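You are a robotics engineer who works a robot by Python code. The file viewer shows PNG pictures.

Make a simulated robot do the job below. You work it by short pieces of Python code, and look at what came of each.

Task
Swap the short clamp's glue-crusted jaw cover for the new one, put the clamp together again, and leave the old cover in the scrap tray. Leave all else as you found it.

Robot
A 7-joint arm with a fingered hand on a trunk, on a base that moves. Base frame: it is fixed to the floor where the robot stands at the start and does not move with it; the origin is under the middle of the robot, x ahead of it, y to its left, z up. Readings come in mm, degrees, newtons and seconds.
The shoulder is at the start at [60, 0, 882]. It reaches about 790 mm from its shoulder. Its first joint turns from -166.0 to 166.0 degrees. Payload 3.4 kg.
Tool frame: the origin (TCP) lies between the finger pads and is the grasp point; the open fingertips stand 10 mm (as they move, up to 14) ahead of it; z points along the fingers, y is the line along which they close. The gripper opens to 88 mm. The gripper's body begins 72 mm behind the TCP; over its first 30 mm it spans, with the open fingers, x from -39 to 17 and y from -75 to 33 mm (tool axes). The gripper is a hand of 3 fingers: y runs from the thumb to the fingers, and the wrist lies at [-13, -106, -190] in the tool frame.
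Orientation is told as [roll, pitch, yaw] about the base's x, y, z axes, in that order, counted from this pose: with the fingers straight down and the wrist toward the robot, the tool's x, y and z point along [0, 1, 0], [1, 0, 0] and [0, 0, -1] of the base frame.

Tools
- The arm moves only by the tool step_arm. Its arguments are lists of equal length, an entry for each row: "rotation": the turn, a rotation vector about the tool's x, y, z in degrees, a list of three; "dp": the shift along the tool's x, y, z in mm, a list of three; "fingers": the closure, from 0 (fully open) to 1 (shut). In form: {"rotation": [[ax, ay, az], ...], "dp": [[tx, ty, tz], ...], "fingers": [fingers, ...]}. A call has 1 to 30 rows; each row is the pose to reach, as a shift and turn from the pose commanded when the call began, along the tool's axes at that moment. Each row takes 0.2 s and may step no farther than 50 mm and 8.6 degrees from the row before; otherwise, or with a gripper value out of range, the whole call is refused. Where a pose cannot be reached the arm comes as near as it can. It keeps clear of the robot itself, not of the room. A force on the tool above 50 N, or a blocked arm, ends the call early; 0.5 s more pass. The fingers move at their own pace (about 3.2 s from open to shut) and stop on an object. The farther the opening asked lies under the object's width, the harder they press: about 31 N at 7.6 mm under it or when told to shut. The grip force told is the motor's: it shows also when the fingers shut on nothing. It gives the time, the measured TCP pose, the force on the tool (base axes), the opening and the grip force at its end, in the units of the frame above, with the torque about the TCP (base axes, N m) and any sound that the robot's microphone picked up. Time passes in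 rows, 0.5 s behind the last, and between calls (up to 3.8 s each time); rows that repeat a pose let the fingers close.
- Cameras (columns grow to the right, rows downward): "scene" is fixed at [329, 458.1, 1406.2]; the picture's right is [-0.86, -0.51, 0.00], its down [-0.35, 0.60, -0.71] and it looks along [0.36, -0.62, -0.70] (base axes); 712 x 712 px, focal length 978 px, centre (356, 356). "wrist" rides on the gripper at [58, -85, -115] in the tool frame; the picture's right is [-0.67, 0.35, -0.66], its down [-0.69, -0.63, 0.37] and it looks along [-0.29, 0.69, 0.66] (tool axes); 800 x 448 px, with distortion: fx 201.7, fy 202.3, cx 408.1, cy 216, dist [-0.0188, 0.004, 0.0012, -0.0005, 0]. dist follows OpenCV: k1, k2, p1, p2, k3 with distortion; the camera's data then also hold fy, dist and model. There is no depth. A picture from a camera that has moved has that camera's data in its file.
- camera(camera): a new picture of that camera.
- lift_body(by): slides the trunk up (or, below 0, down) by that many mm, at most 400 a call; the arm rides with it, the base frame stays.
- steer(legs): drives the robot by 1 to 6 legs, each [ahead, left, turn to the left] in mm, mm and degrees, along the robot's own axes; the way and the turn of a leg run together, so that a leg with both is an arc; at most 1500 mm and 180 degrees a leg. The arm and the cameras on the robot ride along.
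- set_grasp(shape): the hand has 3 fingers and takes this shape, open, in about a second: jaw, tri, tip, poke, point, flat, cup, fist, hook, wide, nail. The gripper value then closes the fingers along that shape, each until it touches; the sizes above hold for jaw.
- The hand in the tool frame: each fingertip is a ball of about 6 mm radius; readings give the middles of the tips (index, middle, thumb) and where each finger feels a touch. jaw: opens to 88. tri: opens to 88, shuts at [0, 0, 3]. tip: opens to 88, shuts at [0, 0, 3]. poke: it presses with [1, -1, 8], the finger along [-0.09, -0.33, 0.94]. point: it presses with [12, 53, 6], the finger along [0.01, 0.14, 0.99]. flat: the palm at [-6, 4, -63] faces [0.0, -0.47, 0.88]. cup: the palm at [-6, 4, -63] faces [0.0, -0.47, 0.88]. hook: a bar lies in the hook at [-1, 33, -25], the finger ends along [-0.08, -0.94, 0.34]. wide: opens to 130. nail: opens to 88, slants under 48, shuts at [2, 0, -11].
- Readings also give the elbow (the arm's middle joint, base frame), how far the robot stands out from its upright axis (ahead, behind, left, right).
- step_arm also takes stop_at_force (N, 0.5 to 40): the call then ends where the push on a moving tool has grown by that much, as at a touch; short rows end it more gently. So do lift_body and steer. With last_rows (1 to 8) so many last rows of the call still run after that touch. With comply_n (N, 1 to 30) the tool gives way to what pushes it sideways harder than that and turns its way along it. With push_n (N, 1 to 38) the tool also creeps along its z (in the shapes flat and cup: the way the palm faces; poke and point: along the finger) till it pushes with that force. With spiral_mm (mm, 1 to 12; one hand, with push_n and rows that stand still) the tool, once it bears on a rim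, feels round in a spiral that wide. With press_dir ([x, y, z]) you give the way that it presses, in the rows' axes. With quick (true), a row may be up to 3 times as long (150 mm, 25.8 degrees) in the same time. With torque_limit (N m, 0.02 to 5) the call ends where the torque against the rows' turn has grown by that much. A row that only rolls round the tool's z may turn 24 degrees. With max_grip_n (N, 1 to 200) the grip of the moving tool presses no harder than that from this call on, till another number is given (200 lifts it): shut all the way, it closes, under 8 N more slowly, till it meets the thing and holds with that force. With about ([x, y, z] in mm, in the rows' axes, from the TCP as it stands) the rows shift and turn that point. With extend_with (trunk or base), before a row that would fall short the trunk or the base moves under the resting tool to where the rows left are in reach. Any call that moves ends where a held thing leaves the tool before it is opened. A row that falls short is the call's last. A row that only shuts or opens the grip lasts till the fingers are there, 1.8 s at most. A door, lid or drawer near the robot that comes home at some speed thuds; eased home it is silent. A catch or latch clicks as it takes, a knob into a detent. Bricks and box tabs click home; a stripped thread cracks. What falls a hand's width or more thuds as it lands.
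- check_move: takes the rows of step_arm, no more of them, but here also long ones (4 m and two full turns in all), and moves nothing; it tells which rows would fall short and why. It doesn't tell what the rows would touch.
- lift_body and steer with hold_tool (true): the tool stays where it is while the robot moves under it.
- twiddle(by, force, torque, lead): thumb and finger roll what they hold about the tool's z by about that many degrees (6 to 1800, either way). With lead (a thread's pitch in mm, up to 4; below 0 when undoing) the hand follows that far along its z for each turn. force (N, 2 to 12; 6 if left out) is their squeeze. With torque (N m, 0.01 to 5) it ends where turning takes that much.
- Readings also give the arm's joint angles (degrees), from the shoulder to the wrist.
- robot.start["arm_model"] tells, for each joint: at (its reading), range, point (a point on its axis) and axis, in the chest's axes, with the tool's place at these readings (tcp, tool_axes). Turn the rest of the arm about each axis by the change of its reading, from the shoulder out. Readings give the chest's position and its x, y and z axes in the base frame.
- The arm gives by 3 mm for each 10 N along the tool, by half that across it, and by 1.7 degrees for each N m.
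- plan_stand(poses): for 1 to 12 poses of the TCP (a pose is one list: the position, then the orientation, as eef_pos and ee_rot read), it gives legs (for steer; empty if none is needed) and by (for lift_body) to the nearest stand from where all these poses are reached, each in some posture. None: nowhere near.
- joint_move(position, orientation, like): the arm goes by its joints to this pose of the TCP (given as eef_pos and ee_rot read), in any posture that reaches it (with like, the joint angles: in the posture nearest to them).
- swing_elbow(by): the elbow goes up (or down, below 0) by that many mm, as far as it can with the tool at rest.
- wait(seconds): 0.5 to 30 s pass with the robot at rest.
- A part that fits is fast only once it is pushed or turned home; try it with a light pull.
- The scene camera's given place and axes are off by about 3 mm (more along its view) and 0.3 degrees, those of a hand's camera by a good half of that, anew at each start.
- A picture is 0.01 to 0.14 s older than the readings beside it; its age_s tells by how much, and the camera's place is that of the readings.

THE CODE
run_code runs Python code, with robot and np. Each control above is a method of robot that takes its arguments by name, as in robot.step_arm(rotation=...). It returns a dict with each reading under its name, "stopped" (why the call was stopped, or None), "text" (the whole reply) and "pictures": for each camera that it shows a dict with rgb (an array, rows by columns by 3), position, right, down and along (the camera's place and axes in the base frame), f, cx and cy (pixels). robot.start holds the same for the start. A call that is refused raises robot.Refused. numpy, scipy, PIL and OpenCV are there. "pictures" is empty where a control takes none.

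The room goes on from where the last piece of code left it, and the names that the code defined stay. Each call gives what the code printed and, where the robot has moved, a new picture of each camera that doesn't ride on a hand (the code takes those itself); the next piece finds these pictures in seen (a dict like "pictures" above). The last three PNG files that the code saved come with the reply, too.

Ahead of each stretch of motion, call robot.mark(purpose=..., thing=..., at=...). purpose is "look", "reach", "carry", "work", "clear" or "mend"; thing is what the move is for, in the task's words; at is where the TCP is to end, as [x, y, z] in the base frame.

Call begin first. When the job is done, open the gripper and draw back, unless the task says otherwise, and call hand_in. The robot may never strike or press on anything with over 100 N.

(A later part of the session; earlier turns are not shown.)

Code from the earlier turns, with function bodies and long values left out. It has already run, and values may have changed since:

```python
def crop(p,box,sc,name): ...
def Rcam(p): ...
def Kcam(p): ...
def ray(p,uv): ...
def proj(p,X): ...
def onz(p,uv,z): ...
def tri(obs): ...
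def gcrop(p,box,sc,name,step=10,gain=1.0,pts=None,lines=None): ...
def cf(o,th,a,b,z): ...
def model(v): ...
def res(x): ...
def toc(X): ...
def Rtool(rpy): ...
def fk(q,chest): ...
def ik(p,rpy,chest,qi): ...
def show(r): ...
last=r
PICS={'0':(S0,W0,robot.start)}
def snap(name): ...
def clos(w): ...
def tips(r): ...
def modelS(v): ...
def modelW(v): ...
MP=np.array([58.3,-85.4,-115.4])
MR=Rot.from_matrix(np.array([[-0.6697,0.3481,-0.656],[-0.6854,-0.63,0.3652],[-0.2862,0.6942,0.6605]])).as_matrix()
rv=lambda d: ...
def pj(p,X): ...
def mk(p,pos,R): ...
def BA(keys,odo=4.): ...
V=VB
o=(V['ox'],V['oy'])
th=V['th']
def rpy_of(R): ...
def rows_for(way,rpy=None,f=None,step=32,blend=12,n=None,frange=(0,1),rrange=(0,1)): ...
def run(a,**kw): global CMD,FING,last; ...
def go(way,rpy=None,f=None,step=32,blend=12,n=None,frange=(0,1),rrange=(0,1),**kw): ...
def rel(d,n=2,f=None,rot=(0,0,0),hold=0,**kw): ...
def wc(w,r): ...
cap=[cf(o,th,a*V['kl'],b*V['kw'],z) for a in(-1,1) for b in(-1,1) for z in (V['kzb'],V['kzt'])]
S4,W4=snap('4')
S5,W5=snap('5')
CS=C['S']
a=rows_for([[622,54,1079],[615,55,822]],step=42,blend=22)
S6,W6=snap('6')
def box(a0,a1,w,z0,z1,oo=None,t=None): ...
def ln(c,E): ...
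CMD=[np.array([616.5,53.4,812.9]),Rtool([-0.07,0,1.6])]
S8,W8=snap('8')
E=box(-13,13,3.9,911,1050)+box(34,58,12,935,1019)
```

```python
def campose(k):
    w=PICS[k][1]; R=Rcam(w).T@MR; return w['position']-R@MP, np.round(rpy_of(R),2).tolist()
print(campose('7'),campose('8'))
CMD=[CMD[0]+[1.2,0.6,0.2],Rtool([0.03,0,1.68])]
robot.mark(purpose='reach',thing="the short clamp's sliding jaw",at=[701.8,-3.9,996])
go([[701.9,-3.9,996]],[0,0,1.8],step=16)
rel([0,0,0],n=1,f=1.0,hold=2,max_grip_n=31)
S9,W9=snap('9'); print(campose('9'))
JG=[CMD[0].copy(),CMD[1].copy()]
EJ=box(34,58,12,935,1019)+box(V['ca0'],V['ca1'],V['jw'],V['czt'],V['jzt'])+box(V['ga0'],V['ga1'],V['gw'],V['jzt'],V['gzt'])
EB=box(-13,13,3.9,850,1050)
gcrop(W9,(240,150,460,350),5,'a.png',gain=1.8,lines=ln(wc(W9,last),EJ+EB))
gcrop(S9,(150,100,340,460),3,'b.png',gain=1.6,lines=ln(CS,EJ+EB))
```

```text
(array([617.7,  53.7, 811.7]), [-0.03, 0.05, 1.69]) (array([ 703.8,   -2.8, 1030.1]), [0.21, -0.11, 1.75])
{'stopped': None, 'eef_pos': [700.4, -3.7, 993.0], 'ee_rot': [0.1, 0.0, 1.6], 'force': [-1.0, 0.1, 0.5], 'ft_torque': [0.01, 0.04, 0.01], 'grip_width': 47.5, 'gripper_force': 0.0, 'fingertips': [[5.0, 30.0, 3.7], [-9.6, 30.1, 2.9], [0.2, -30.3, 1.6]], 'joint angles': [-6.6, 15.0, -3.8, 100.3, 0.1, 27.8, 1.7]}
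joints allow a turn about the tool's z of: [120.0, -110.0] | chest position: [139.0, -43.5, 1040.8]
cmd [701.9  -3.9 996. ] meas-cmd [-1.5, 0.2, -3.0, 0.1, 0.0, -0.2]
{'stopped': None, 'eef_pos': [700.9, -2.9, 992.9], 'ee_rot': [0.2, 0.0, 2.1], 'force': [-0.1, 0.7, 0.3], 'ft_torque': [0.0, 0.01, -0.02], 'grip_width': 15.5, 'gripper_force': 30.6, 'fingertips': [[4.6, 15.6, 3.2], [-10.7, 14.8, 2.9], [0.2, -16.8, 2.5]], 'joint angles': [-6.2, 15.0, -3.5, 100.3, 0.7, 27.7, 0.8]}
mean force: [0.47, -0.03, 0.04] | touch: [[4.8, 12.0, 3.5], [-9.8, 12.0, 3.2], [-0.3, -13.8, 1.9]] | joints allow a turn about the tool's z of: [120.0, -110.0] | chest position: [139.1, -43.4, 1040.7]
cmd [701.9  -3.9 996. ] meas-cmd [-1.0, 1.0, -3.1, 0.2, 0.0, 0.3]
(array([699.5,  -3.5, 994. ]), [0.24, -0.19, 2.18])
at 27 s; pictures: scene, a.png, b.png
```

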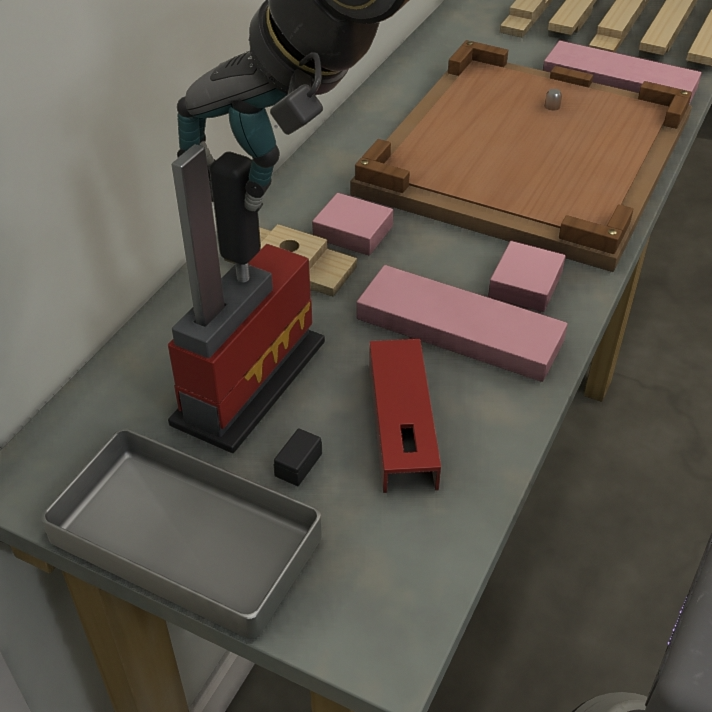

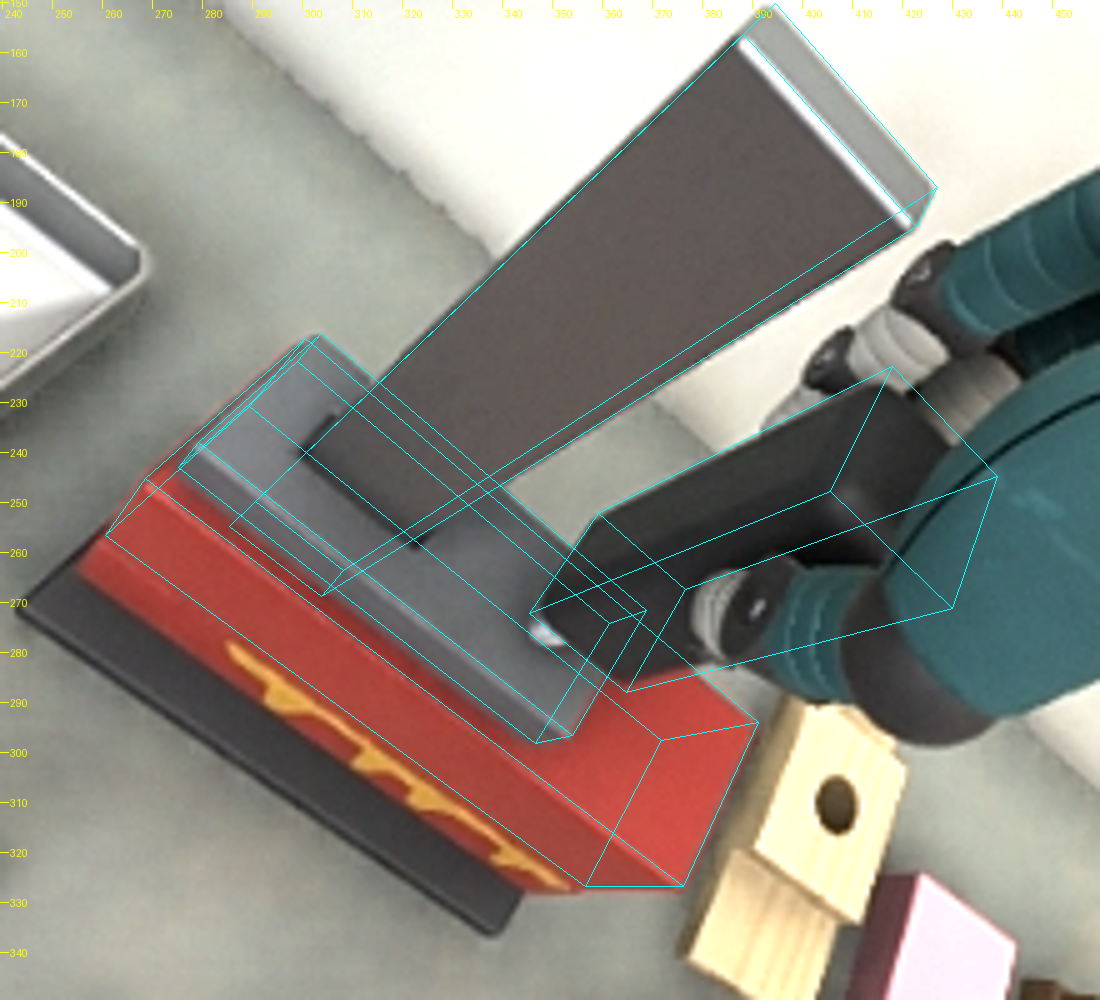

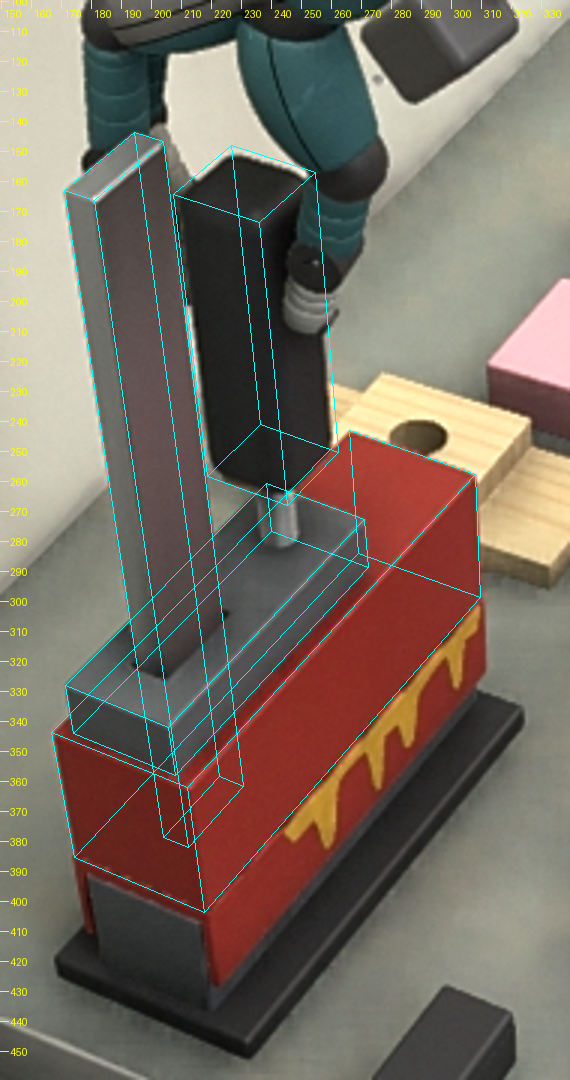

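```python
CMD[0]=np.array([700.8,-3.5,993.8]); JG=[CMD[0].copy(),CMD[1].copy()]
robot.mark(purpose='work',thing="the short clamp's sliding jaw",at=[700.8,-3.5,1208])
rel([0,0,180],n=30,stop_at_force=10)
S10,W10=snap('10'); print(campose('10'))
sh=lambda E,d:[(a+d,b+d) for a,b in E]
gcrop(W10,(220,150,460,350),5,'a.png',gain=1.8,lines=ln(wc(W9,PICS['9'][2]),EJ))
gcrop(S10,(100,0,340,460),3,'b.png',gain=1.6,lines=ln(CS,sh(EJ,CMD[0]-JG[0])+EB))
```

```text
{'stopped': None, 'eef_pos': [701.0, -2.8, 1174.3], 'ee_rot': [0.1, -0.1, 2.2], 'force': [0.0, -0.3, -5.7], 'ft_torque': [-0.02, -0.03, -0.04], 'grip_width': 14.7, 'gripper_force': 30.8, 'fingertips': [[6.4, 14.6, 3.1], [-8.7, 15.3, 2.5], [0.2, -16.8, 2.5]], 'joint angles': [-5.9, 13.3, -3.4, 68.7, 0.4, 60.9, 0.8]}
touch: [[5.4, 11.8, 4.0], [-9.1, 11.8, 2.6], [-0.1, -13.8, 1.7]] | joints allow a turn about the tool's z of: [70.0, -60.0] | chest position: [139.5, -43.4, 1040.7]
cmd [ 700.8   -3.5 1173.8] meas-cmd [0.2, 0.7, 0.5, 0.1, -0.1, 0.4]
(array([ 700.1,   -2.6, 1172.9]), [0.17, -0.12, 2.14])
at 35 s; pictures: scene, a.png, b.png
```

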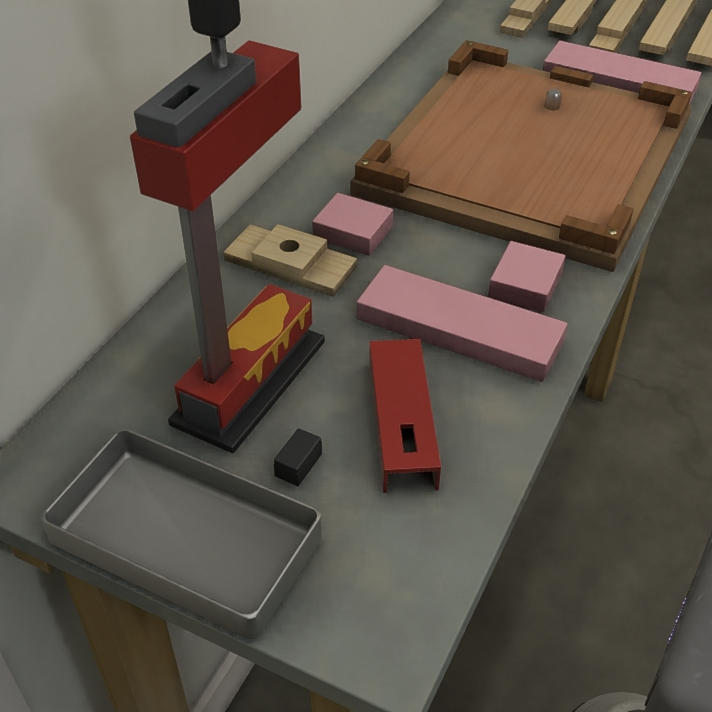

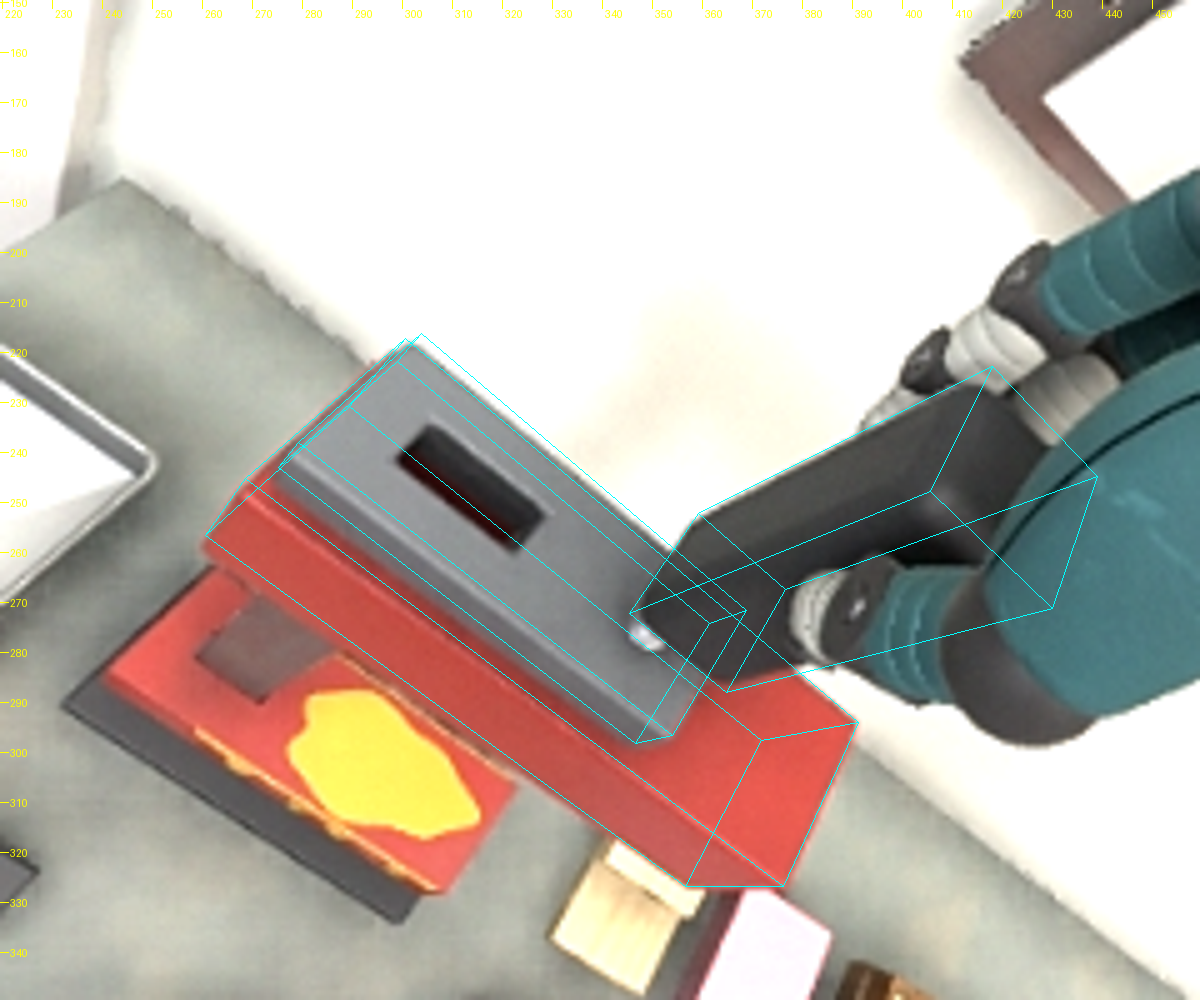

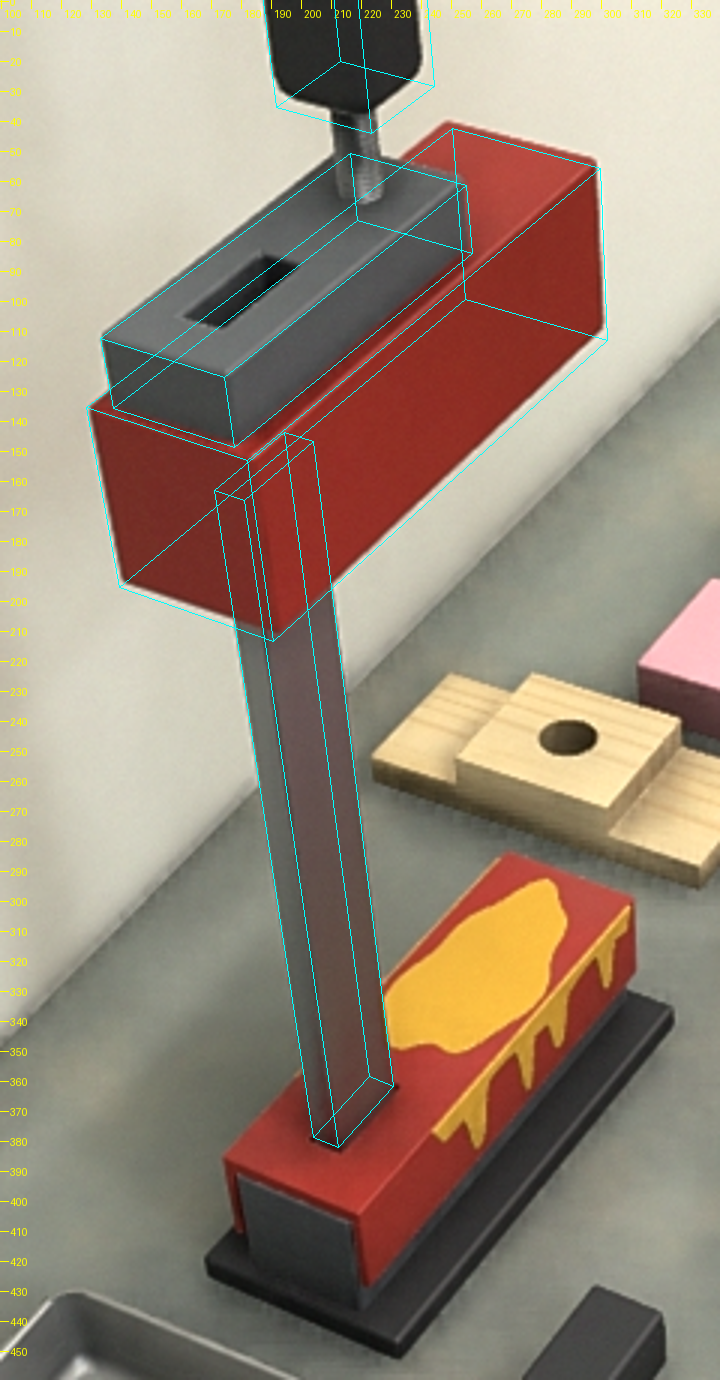

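```python
rel([0,0,34],n=4)
S11,W11=snap('11'); print(campose('11'))
gcrop(W11,(220,150,460,350),5,'a.png',gain=1.8,lines=ln(wc(W9,PICS['9'][2]),EJ))
gcrop(S11,(100,0,340,260),4,'b.png',gain=1.6,lines=ln(CS,sh(EJ,CMD[0]-JG[0])+EB))
a=rows_for([[630,25,1212],[494,110,1080],[494,110,954]],[0,0,-6],step=36,blend=25,rrange=(0.1,0.7))
print(robot.check_move(**a)['text'])
```

```text
{'stopped': None, 'eef_pos': [701.5, -2.6, 1207.6], 'ee_rot': [0.1, 0.0, 2.2], 'force': [0.8, 0.2, -6.0], 'ft_torque': [0.0, -0.04, 0.0], 'grip_width': 14.6, 'gripper_force': 30.5, 'fingertips': [[6.4, 14.6, 3.1], [-8.7, 15.3, 2.5], [0.2, -16.8, 2.5]], 'joint angles': [-5.5, 16.2, -3.4, 58.3, 0.7, 68.4, 0.6]}
touch: [[6.0, 11.4, 3.1], [-9.1, 11.9, 3.6], [0.5, -13.7, 2.4]] | joints allow a turn about the tool's z of: [60.0, -50.0] | chest position: [139.5, -43.4, 1040.7]
cmd [ 700.8   -3.5 1207.8] meas-cmd [0.7, 0.9, -0.2, 0.1, 0.0, 0.4]
(array([ 701.1,   -3.2, 1208.2]), [0.17, -0.04, 2.3])
every row is in reach
fingertips at the last pose, as now bent (base frame): [[509.0, 114.0, 950.0], [508.0, 99.0, 951.0], [477.0, 111.0, 952.0]]
at 36 s; pictures: scene, a.png, b.png
```

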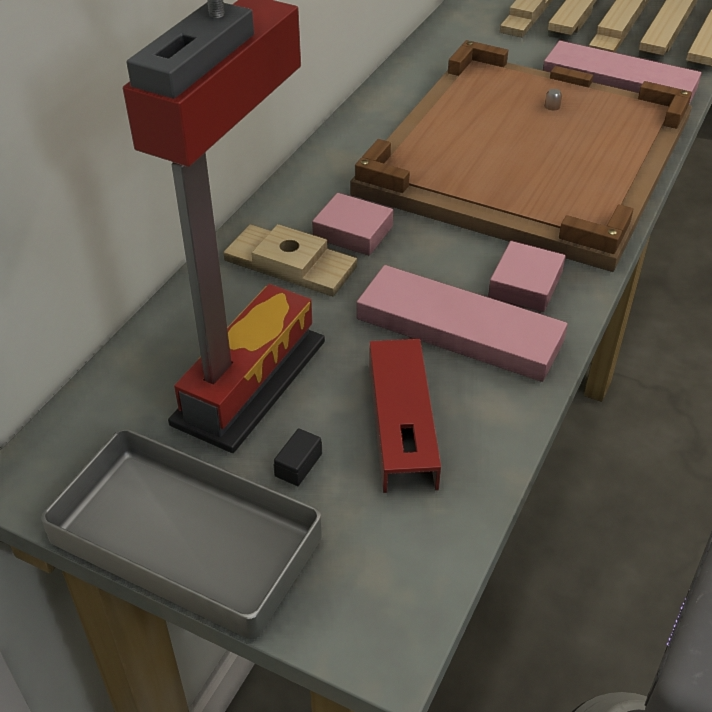

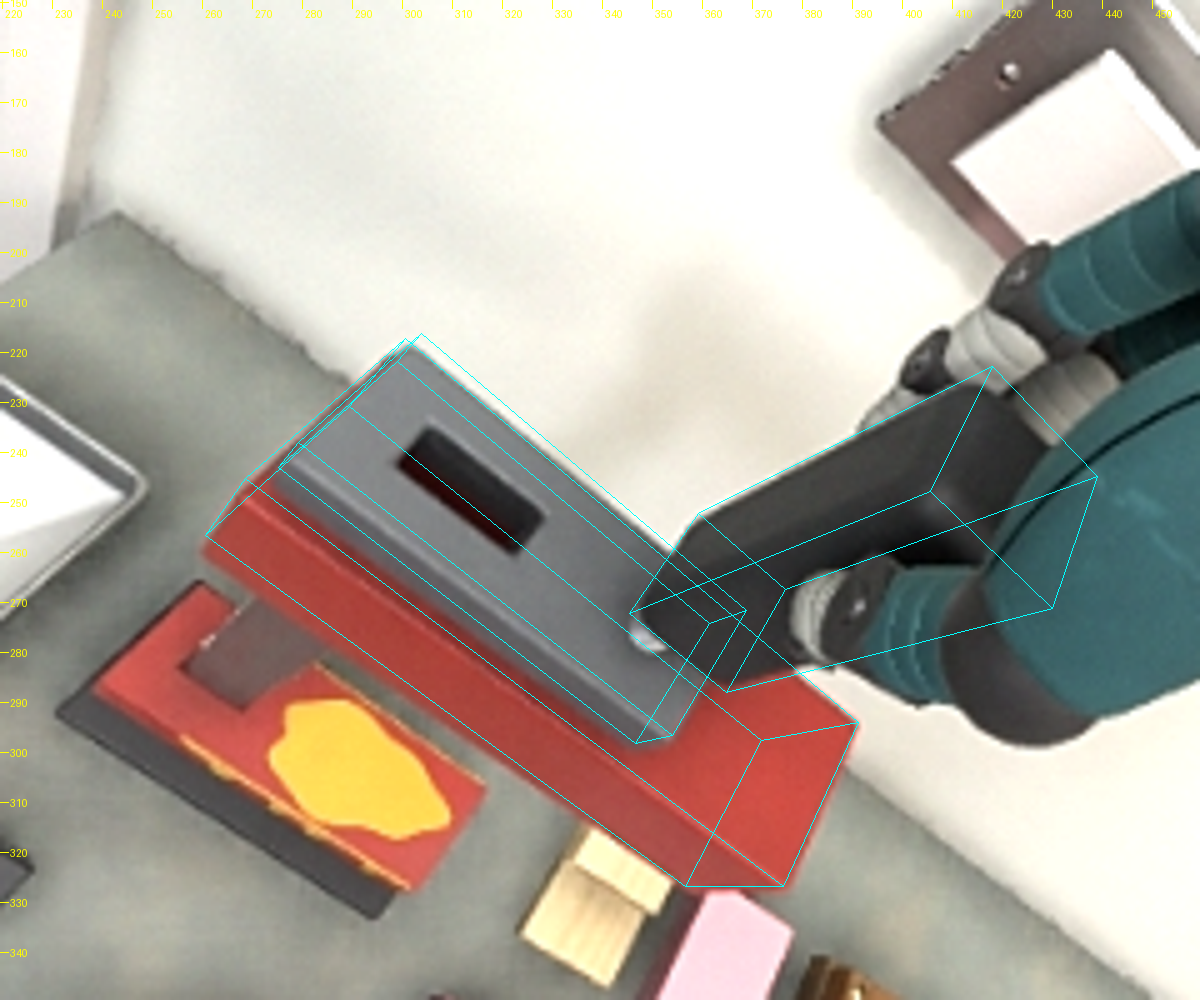

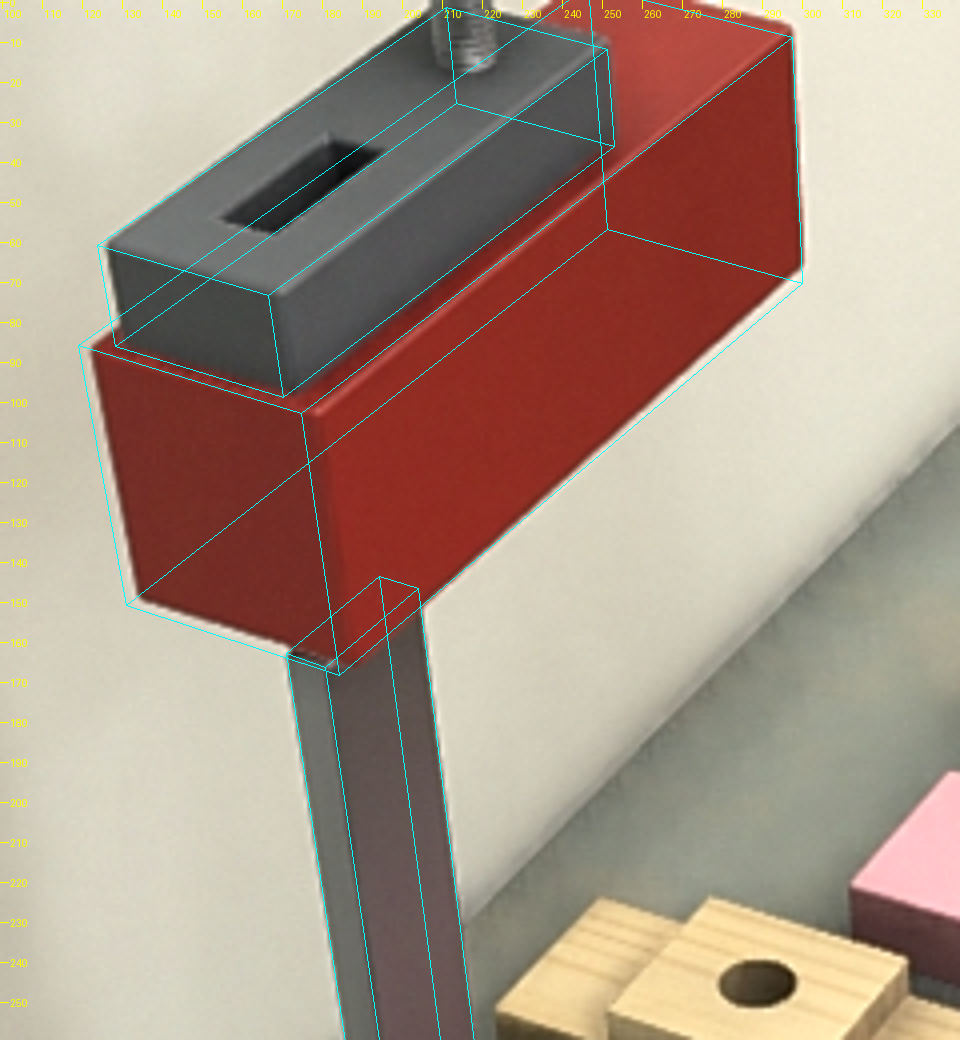

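```python
robot.mark(purpose='carry',thing="the short clamp's sliding jaw",at=[494,110,945])
run(a)
if not last['stopped']: rel([0,0,-13],n=7,stop_at_force=5)
S12,W12=snap('12'); print(campose('12'))
gcrop(W12,(220,150,460,350),5,'a.png',gain=1.5,lines=ln(wc(W9,PICS['9'][2]),EJ))
```

```text
{'stopped': None, 'eef_pos': [492.8, 110.2, 952.7], 'ee_rot': [0.0, -0.2, -5.7], 'force': [0.0, 0.0, -6.2], 'ft_torque': [-0.03, 0.0, 0.01], 'grip_width': 15.2, 'gripper_force': 30.8, 'fingertips': [[5.3, 13.7, 4.5], [-10.1, 15.3, 2.6], [-0.9, -16.6, 1.4]], 'joint angles': [-4.4, -16.2, 31.9, 140.7, -34.0, 29.4, 69.8]}
touch: [[5.3, 11.9, 3.9], [-10.1, 11.5, 2.9], [-0.7, -14.2, 2.5]] | joints allow a turn about the tool's z of: [180.0, -250.0] | chest position: [138.8, -43.2, 1040.7]
cmd [494. 110. 954.] meas-cmd [-1.2, 0.2, -1.3, 0.0, -0.2, 0.3]
{'stopped': None, 'eef_pos': [494.2, 109.4, 942.2], 'ee_rot': [0.0, -0.2, -5.7], 'force': [-0.7, -1.4, -2.6], 'ft_torque': [0.03, 0.01, -0.02], 'grip_width': 15.3, 'gripper_force': 31.4, 'fingertips': [[5.3, 13.7, 4.5], [-10.1, 15.3, 2.6], [-0.9, -16.6, 1.4]], 'joint angles': [-2.6, -14.7, 33.7, 141.5, -37.2, 27.6, 73.1]}
touch: [[4.7, 11.9, 3.6], [-10.4, 12.2, 3.0], [-0.4, -14.9, 2.2]] | joints allow a turn about the tool's z of: [180.0, -20.0] | chest position: [138.5, -43.4, 1040.8]
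cmd [494. 110. 941.] meas-cmd [0.2, -0.6, 1.2, 0.0, -0.2, 0.3]
(array([493.2, 109.8, 944.2]), [0.08, -0.04, -5.63])
at 43 s; pictures: scene, a.png
```

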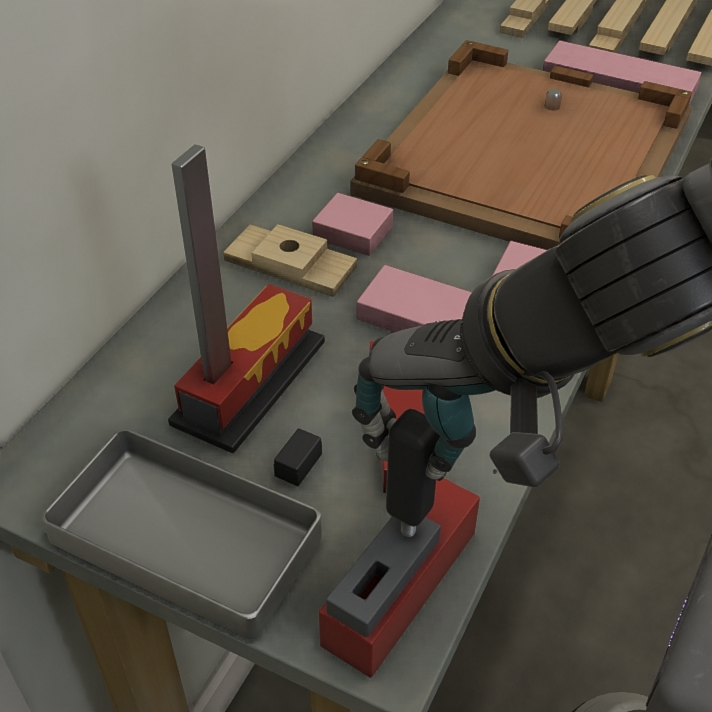

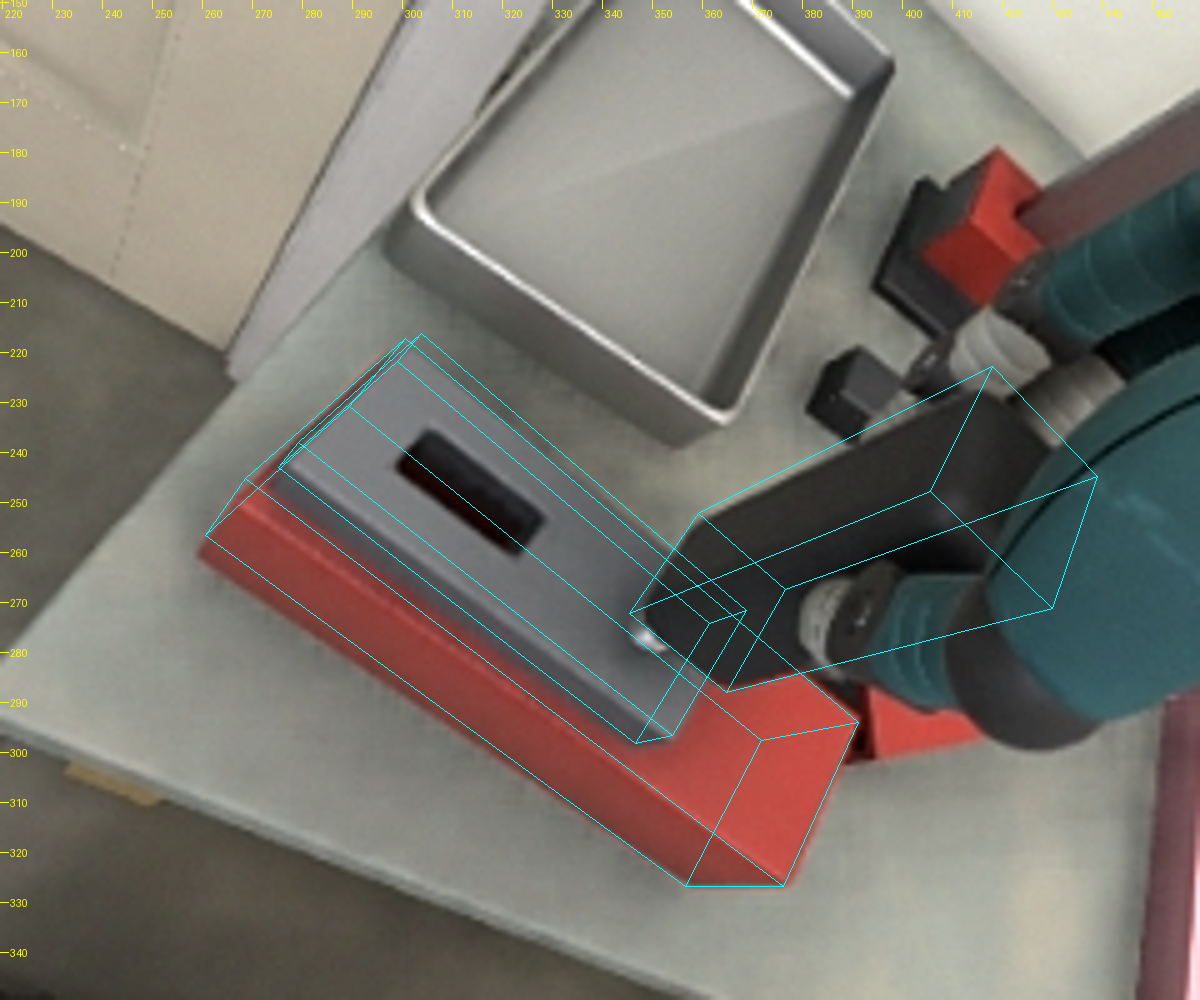

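```python
JP=[CMD[0].copy(),CMD[1].copy()]
robot.mark(purpose='clear',thing="the short clamp's sliding jaw",at=[494,110,942])
rel([0,0,0],n=1,f=clos(48))
S13,W13=snap('13'); print(campose('13'))
pc=cf(o,th,44,0,840)+[0.5,0,0]; print(pc)
a=rows_for([[494,110,1010],[600,-6,990],[pc[0],pc[1]-2,920],[pc[0],pc[1],868]],[0,0,1.8],f=clos(66),step=42,blend=16,rrange=(0.2,0.7))
ck=robot.check_move(**a)['text']; print(ck)
if ck.startswith('every'):
    robot.mark(purpose='reach',thing="the glue-crusted jaw cover",at=pc.tolist())
    run(a)
S14,W14=snap('14'); print(campose('14'))
EC=box(V['ca0'],V['ca1'],V['cw'],V['czb'],V['czt'])+box(-14.3,14.3,5.2,V['czt'],V['czt'])
gcrop(W14,(260,130,520,370),4.5,'a.png',gain=1.5,lines=ln(wc(W14,last),EC+EB))
```

```text
{'stopped': None, 'eef_pos': [493.5, 108.6, 942.2], 'ee_rot': [0.0, -0.2, -5.7], 'force': [0.9, -0.5, -0.5], 'ft_torque': [-0.01, 0.04, -0.01], 'grip_width': 47.3, 'gripper_force': 0.0, 'fingertips': [[5.1, 29.9, 4.1], [-8.6, 29.4, 3.2], [0.1, -30.3, 2.5]], 'joint angles': [-2.3, -14.5, 34.1, 141.6, -37.8, 27.5, 73.9]}
mean force: [0.32, -0.39, 0.24] | joints allow a turn about the tool's z of: [180.0, -20.0] | chest position: [139.5, -44.6, 1041.5]
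cmd [494. 110. 941.] meas-cmd [-0.5, -1.4, 1.2, 0.0, -0.2, 0.3]
(array([494.2, 109.8, 941.8]), [0.09, -0.2, -5.68])
[701.1  -3.1 840. ]
every row is in reach
fingertips at the last pose, as now bent (base frame): [[731.0, 3.0, 864.0], [731.0, -11.0, 865.0], [670.0, -4.0, 866.0]]
{'stopped': None, 'eef_pos': [701.3, -3.7, 869.7], 'ee_rot': [0.2, 0.0, 2.1], 'force': [-1.4, -0.3, -0.3], 'ft_torque': [0.02, 0.02, 0.02], 'grip_width': 64.8, 'gripper_force': 0.1, 'fingertips': [[5.6, 38.5, 4.0], [-10.4, 38.5, 2.8], [-0.4, -38.8, 1.9]], 'joint angles': [-5.3, 28.1, -2.5, 107.0, 2.2, 8.1, -0.3]}
joints allow a turn about the tool's z of: [130.0, -120.0] | chest position: [140.7, -43.5, 1042.0]
cmd [701.1  -3.1 868. ] meas-cmd [0.23, -0.55, 1.7, 0.2, 0.0, 0.3]
(array([700.7,  -3.4, 869.5]), [0.35, 0.16, 2.03])
at 48 s; pictures: scene, a.png
```

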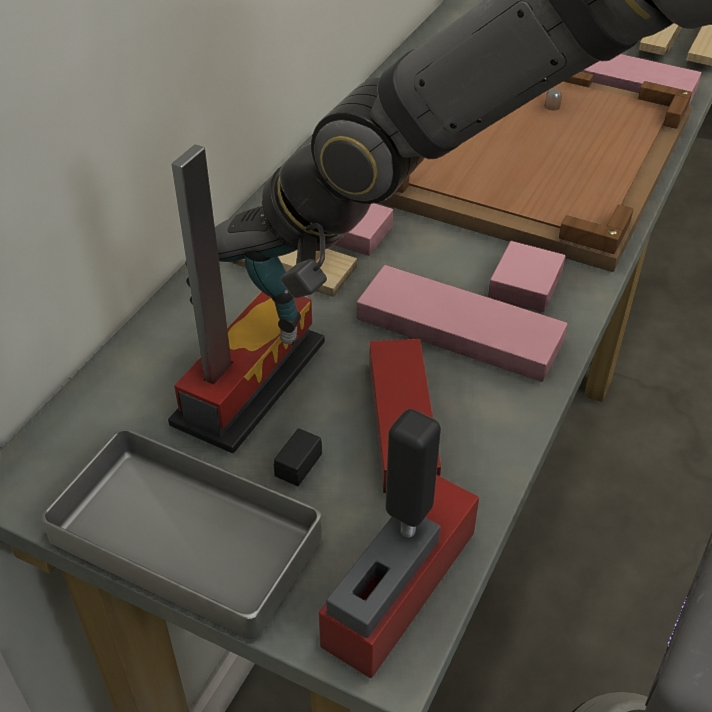

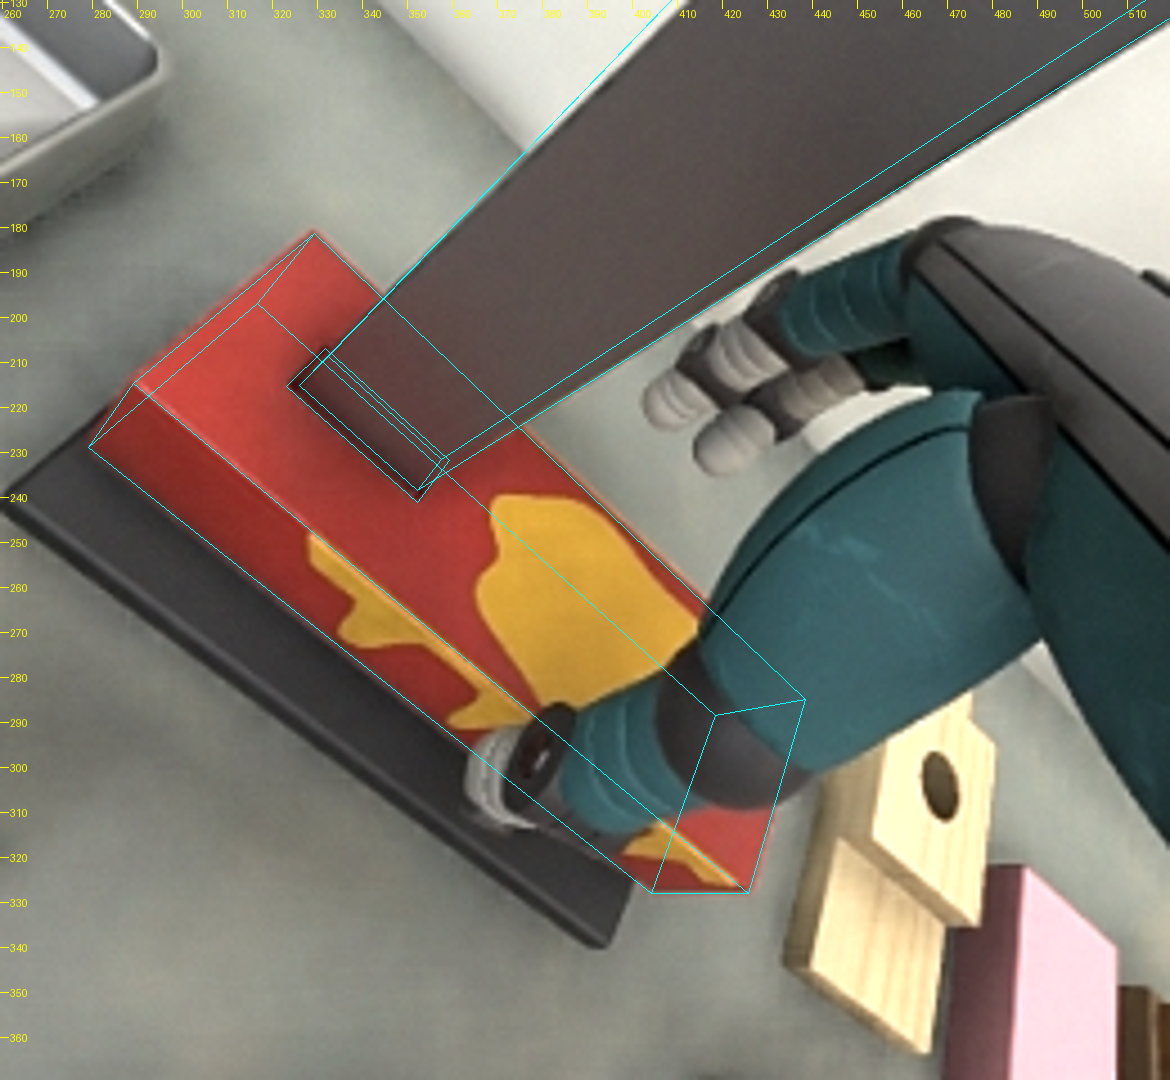

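```python
CMD=[CMD[0]+[0,-0.4,1.2],Rtool([0.2,0.03,2.08])]
go([[pc[0],pc[1],841]],[0,0,1.8],step=16)
rel([0,0,0],n=1,f=1.0,hold=2,max_grip_n=25)
S15,W15=snap('15'); print(campose('15'))
CG=[CMD[0].copy(),CMD[1].copy()]
gcrop(W15,(260,130,520,370),4.5,'a.png',gain=1.5,lines=ln(wc(W15,last),EC+EB))
```

```text
{'stopped': None, 'eef_pos': [702.2, -2.5, 840.4], 'ee_rot': [-0.2, -0.1, 1.8], 'force': [0.8, -0.7, 0.5], 'ft_torque': [-0.02, -0.05, -0.02], 'grip_width': 64.8, 'gripper_force': 0.0, 'fingertips': [[5.6, 38.5, 4.0], [-10.4, 38.5, 2.8], [-0.4, -38.8, 1.9]], 'joint angles': [-6.4, 32.5, -3.3, 106.9, 2.2, 3.6, 0.1]}
joints allow a turn about the tool's z of: [130.0, -120.0] | chest position: [140.7, -43.4, 1042.0]
cmd [701.1  -3.1 841. ] meas-cmd [1.13, 0.65, -0.6, -0.2, -0.1, 0.0]
{'stopped': None, 'eef_pos': [701.7, -2.5, 840.2], 'ee_rot': [-0.4, -0.1, 1.9], 'force': [-0.2, 0.2, 0.5], 'ft_torque': [0.0, 0.01, 0.02], 'grip_width': 32.7, 'gripper_force': 25.0, 'fingertips': [[5.1, 22.6, 2.4], [-9.7, 23.7, 3.2], [-0.5, -26.7, 1.8]], 'joint angles': [-6.5, 32.5, -3.4, 107.0, 2.2, 3.6, 0.1]}
mean force: [0.27, -0.03, -0.01] | touch: [[4.7, 19.8, 2.7], [-10.0, 20.3, 2.8], [-0.4, -22.5, 2.8]] | joints allow a turn about the tool's z of: [130.0, -120.0] | chest position: [140.8, -43.4, 1042.0]
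cmd [701.1  -3.1 841. ] meas-cmd [0.63, 0.65, -0.8, -0.4, -0.1, 0.1]
(array([701.5,  -2.2, 840.2]), [-0.37, -0.13, 2.02])
at 51 s; pictures: scene, a.png
```

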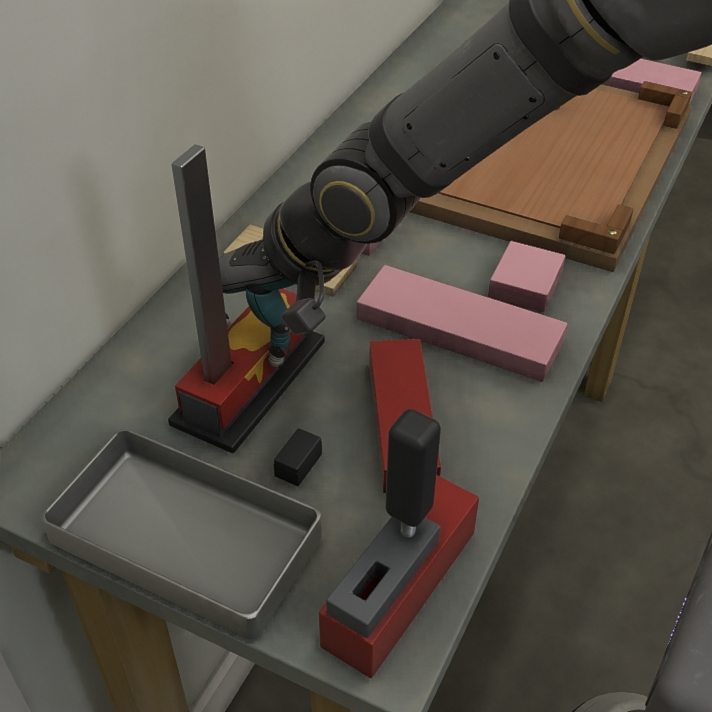

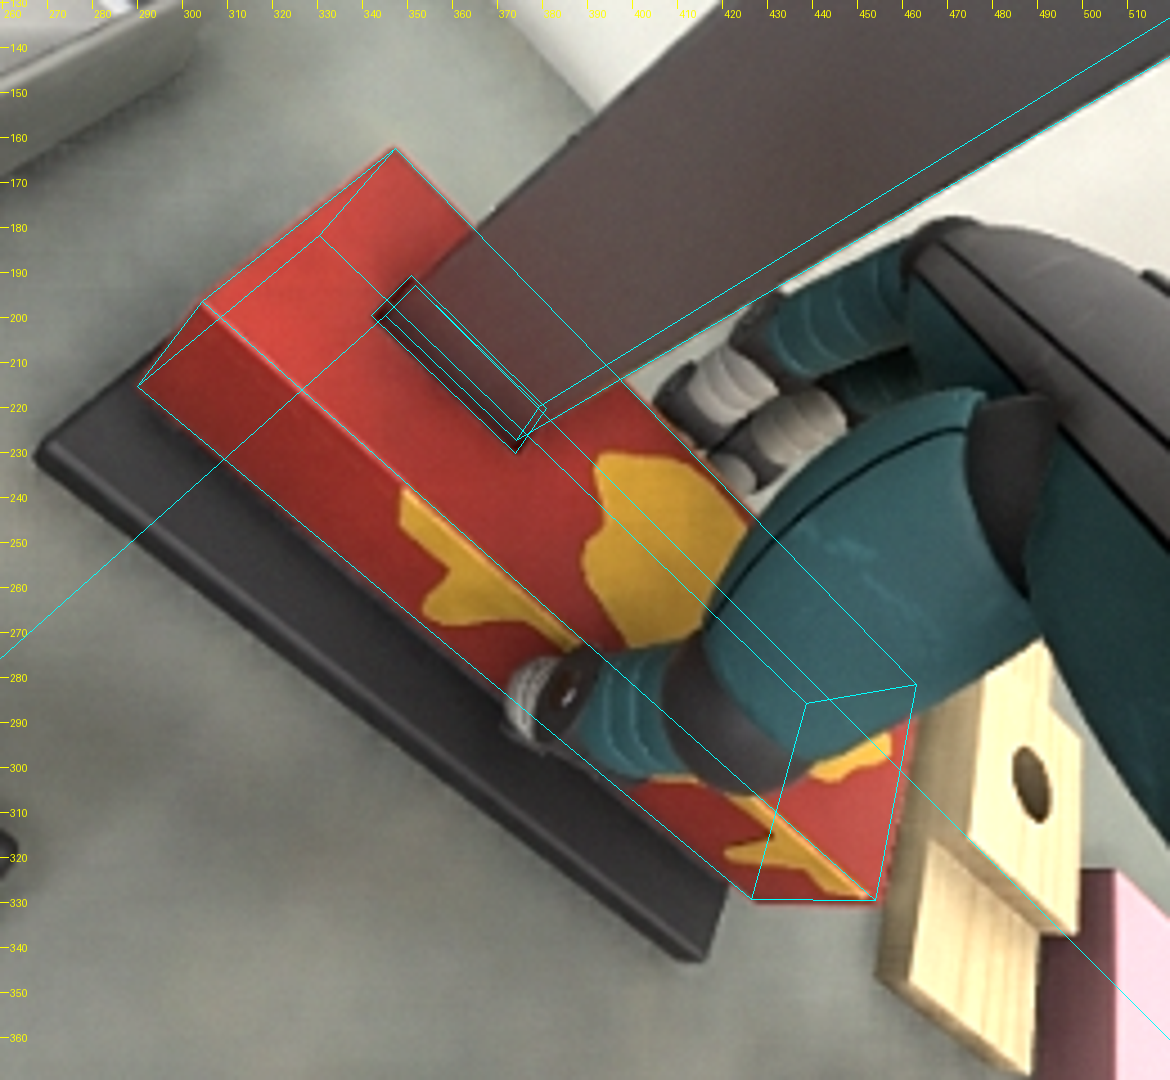

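```python
robot.mark(purpose='work',thing="the glue-crusted jaw cover",at=[701.1,-3.1,1086])
rel([0,0,10],n=5)
if not last['stopped'] and np.linalg.norm(last['force'])<3.5:
    rel([0,0,235],n=30,stop_at_force=6)
S16,W16=snap('16'); print(campose('16'))
gcrop(W16,(260,130,520,370),4.5,'a.png',gain=1.3,lines=ln(wc(W15,PICS['15'][2]),EC)+ln(wc(W16,last),EB))
gcrop(S16,(100,0,340,260),4,'b.png',gain=1.6,lines=ln(CS,sh(EC,CMD[0]-CG[0])+EB))
```

```text
{'stopped': None, 'eef_pos': [701.7, -3.7, 847.9], 'ee_rot': [-0.4, -0.1, 1.9], 'force': [0.1, 0.5, -0.7], 'ft_torque': [-0.04, -0.04, 0.0], 'grip_width': 31.8, 'gripper_force': 24.9, 'fingertips': [[5.1, 22.6, 2.4], [-9.7, 23.7, 3.2], [-0.5, -26.7, 1.8]], 'joint angles': [-6.4, 31.2, -3.4, 106.9, 2.2, 4.9, 0.1]}
touch: [[5.8, 19.6, 2.8], [-10.3, 20.4, 2.8], [-0.3, -23.0, 2.1]] | joints allow a turn about the tool's z of: [130.0, -120.0] | chest position: [140.7, -43.5, 1042.0]
cmd [701.1  -3.1 851. ] meas-cmd [0.63, -0.55, -3.1, -0.4, -0.1, 0.1]
{'stopped': None, 'eef_pos': [702.5, -1.1, 1086.6], 'ee_rot': [-0.3, -0.1, 1.9], 'force': [0.3, -0.4, -0.1], 'ft_torque': [0.02, -0.04, -0.01], 'grip_width': 30.9, 'gripper_force': 25.1, 'fingertips': [[3.7, 21.6, 3.8], [-9.7, 23.7, 3.2], [-2.1, -26.7, 2.3]], 'joint angles': [-8.5, 11.5, -5.6, 87.3, -0.1, 44.1, 1.5]}
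touch: [[3.6, 19.6, 3.7], [-9.8, 19.2, 3.0], [-1.6, -23.7, 1.8]] | joints allow a turn about the tool's z of: [100.0, -90.0] | chest position: [140.6, -43.5, 1042.0]
cmd [ 701.1   -3.1 1086. ] meas-cmd [1.43, 2.05, 0.6, -0.3, -0.1, 0.1]
(array([ 702. ,   -0.9, 1086.1]), [-0.25, -0.08, 2.08])
at 63 s; pictures: scene, a.png, b.png
```

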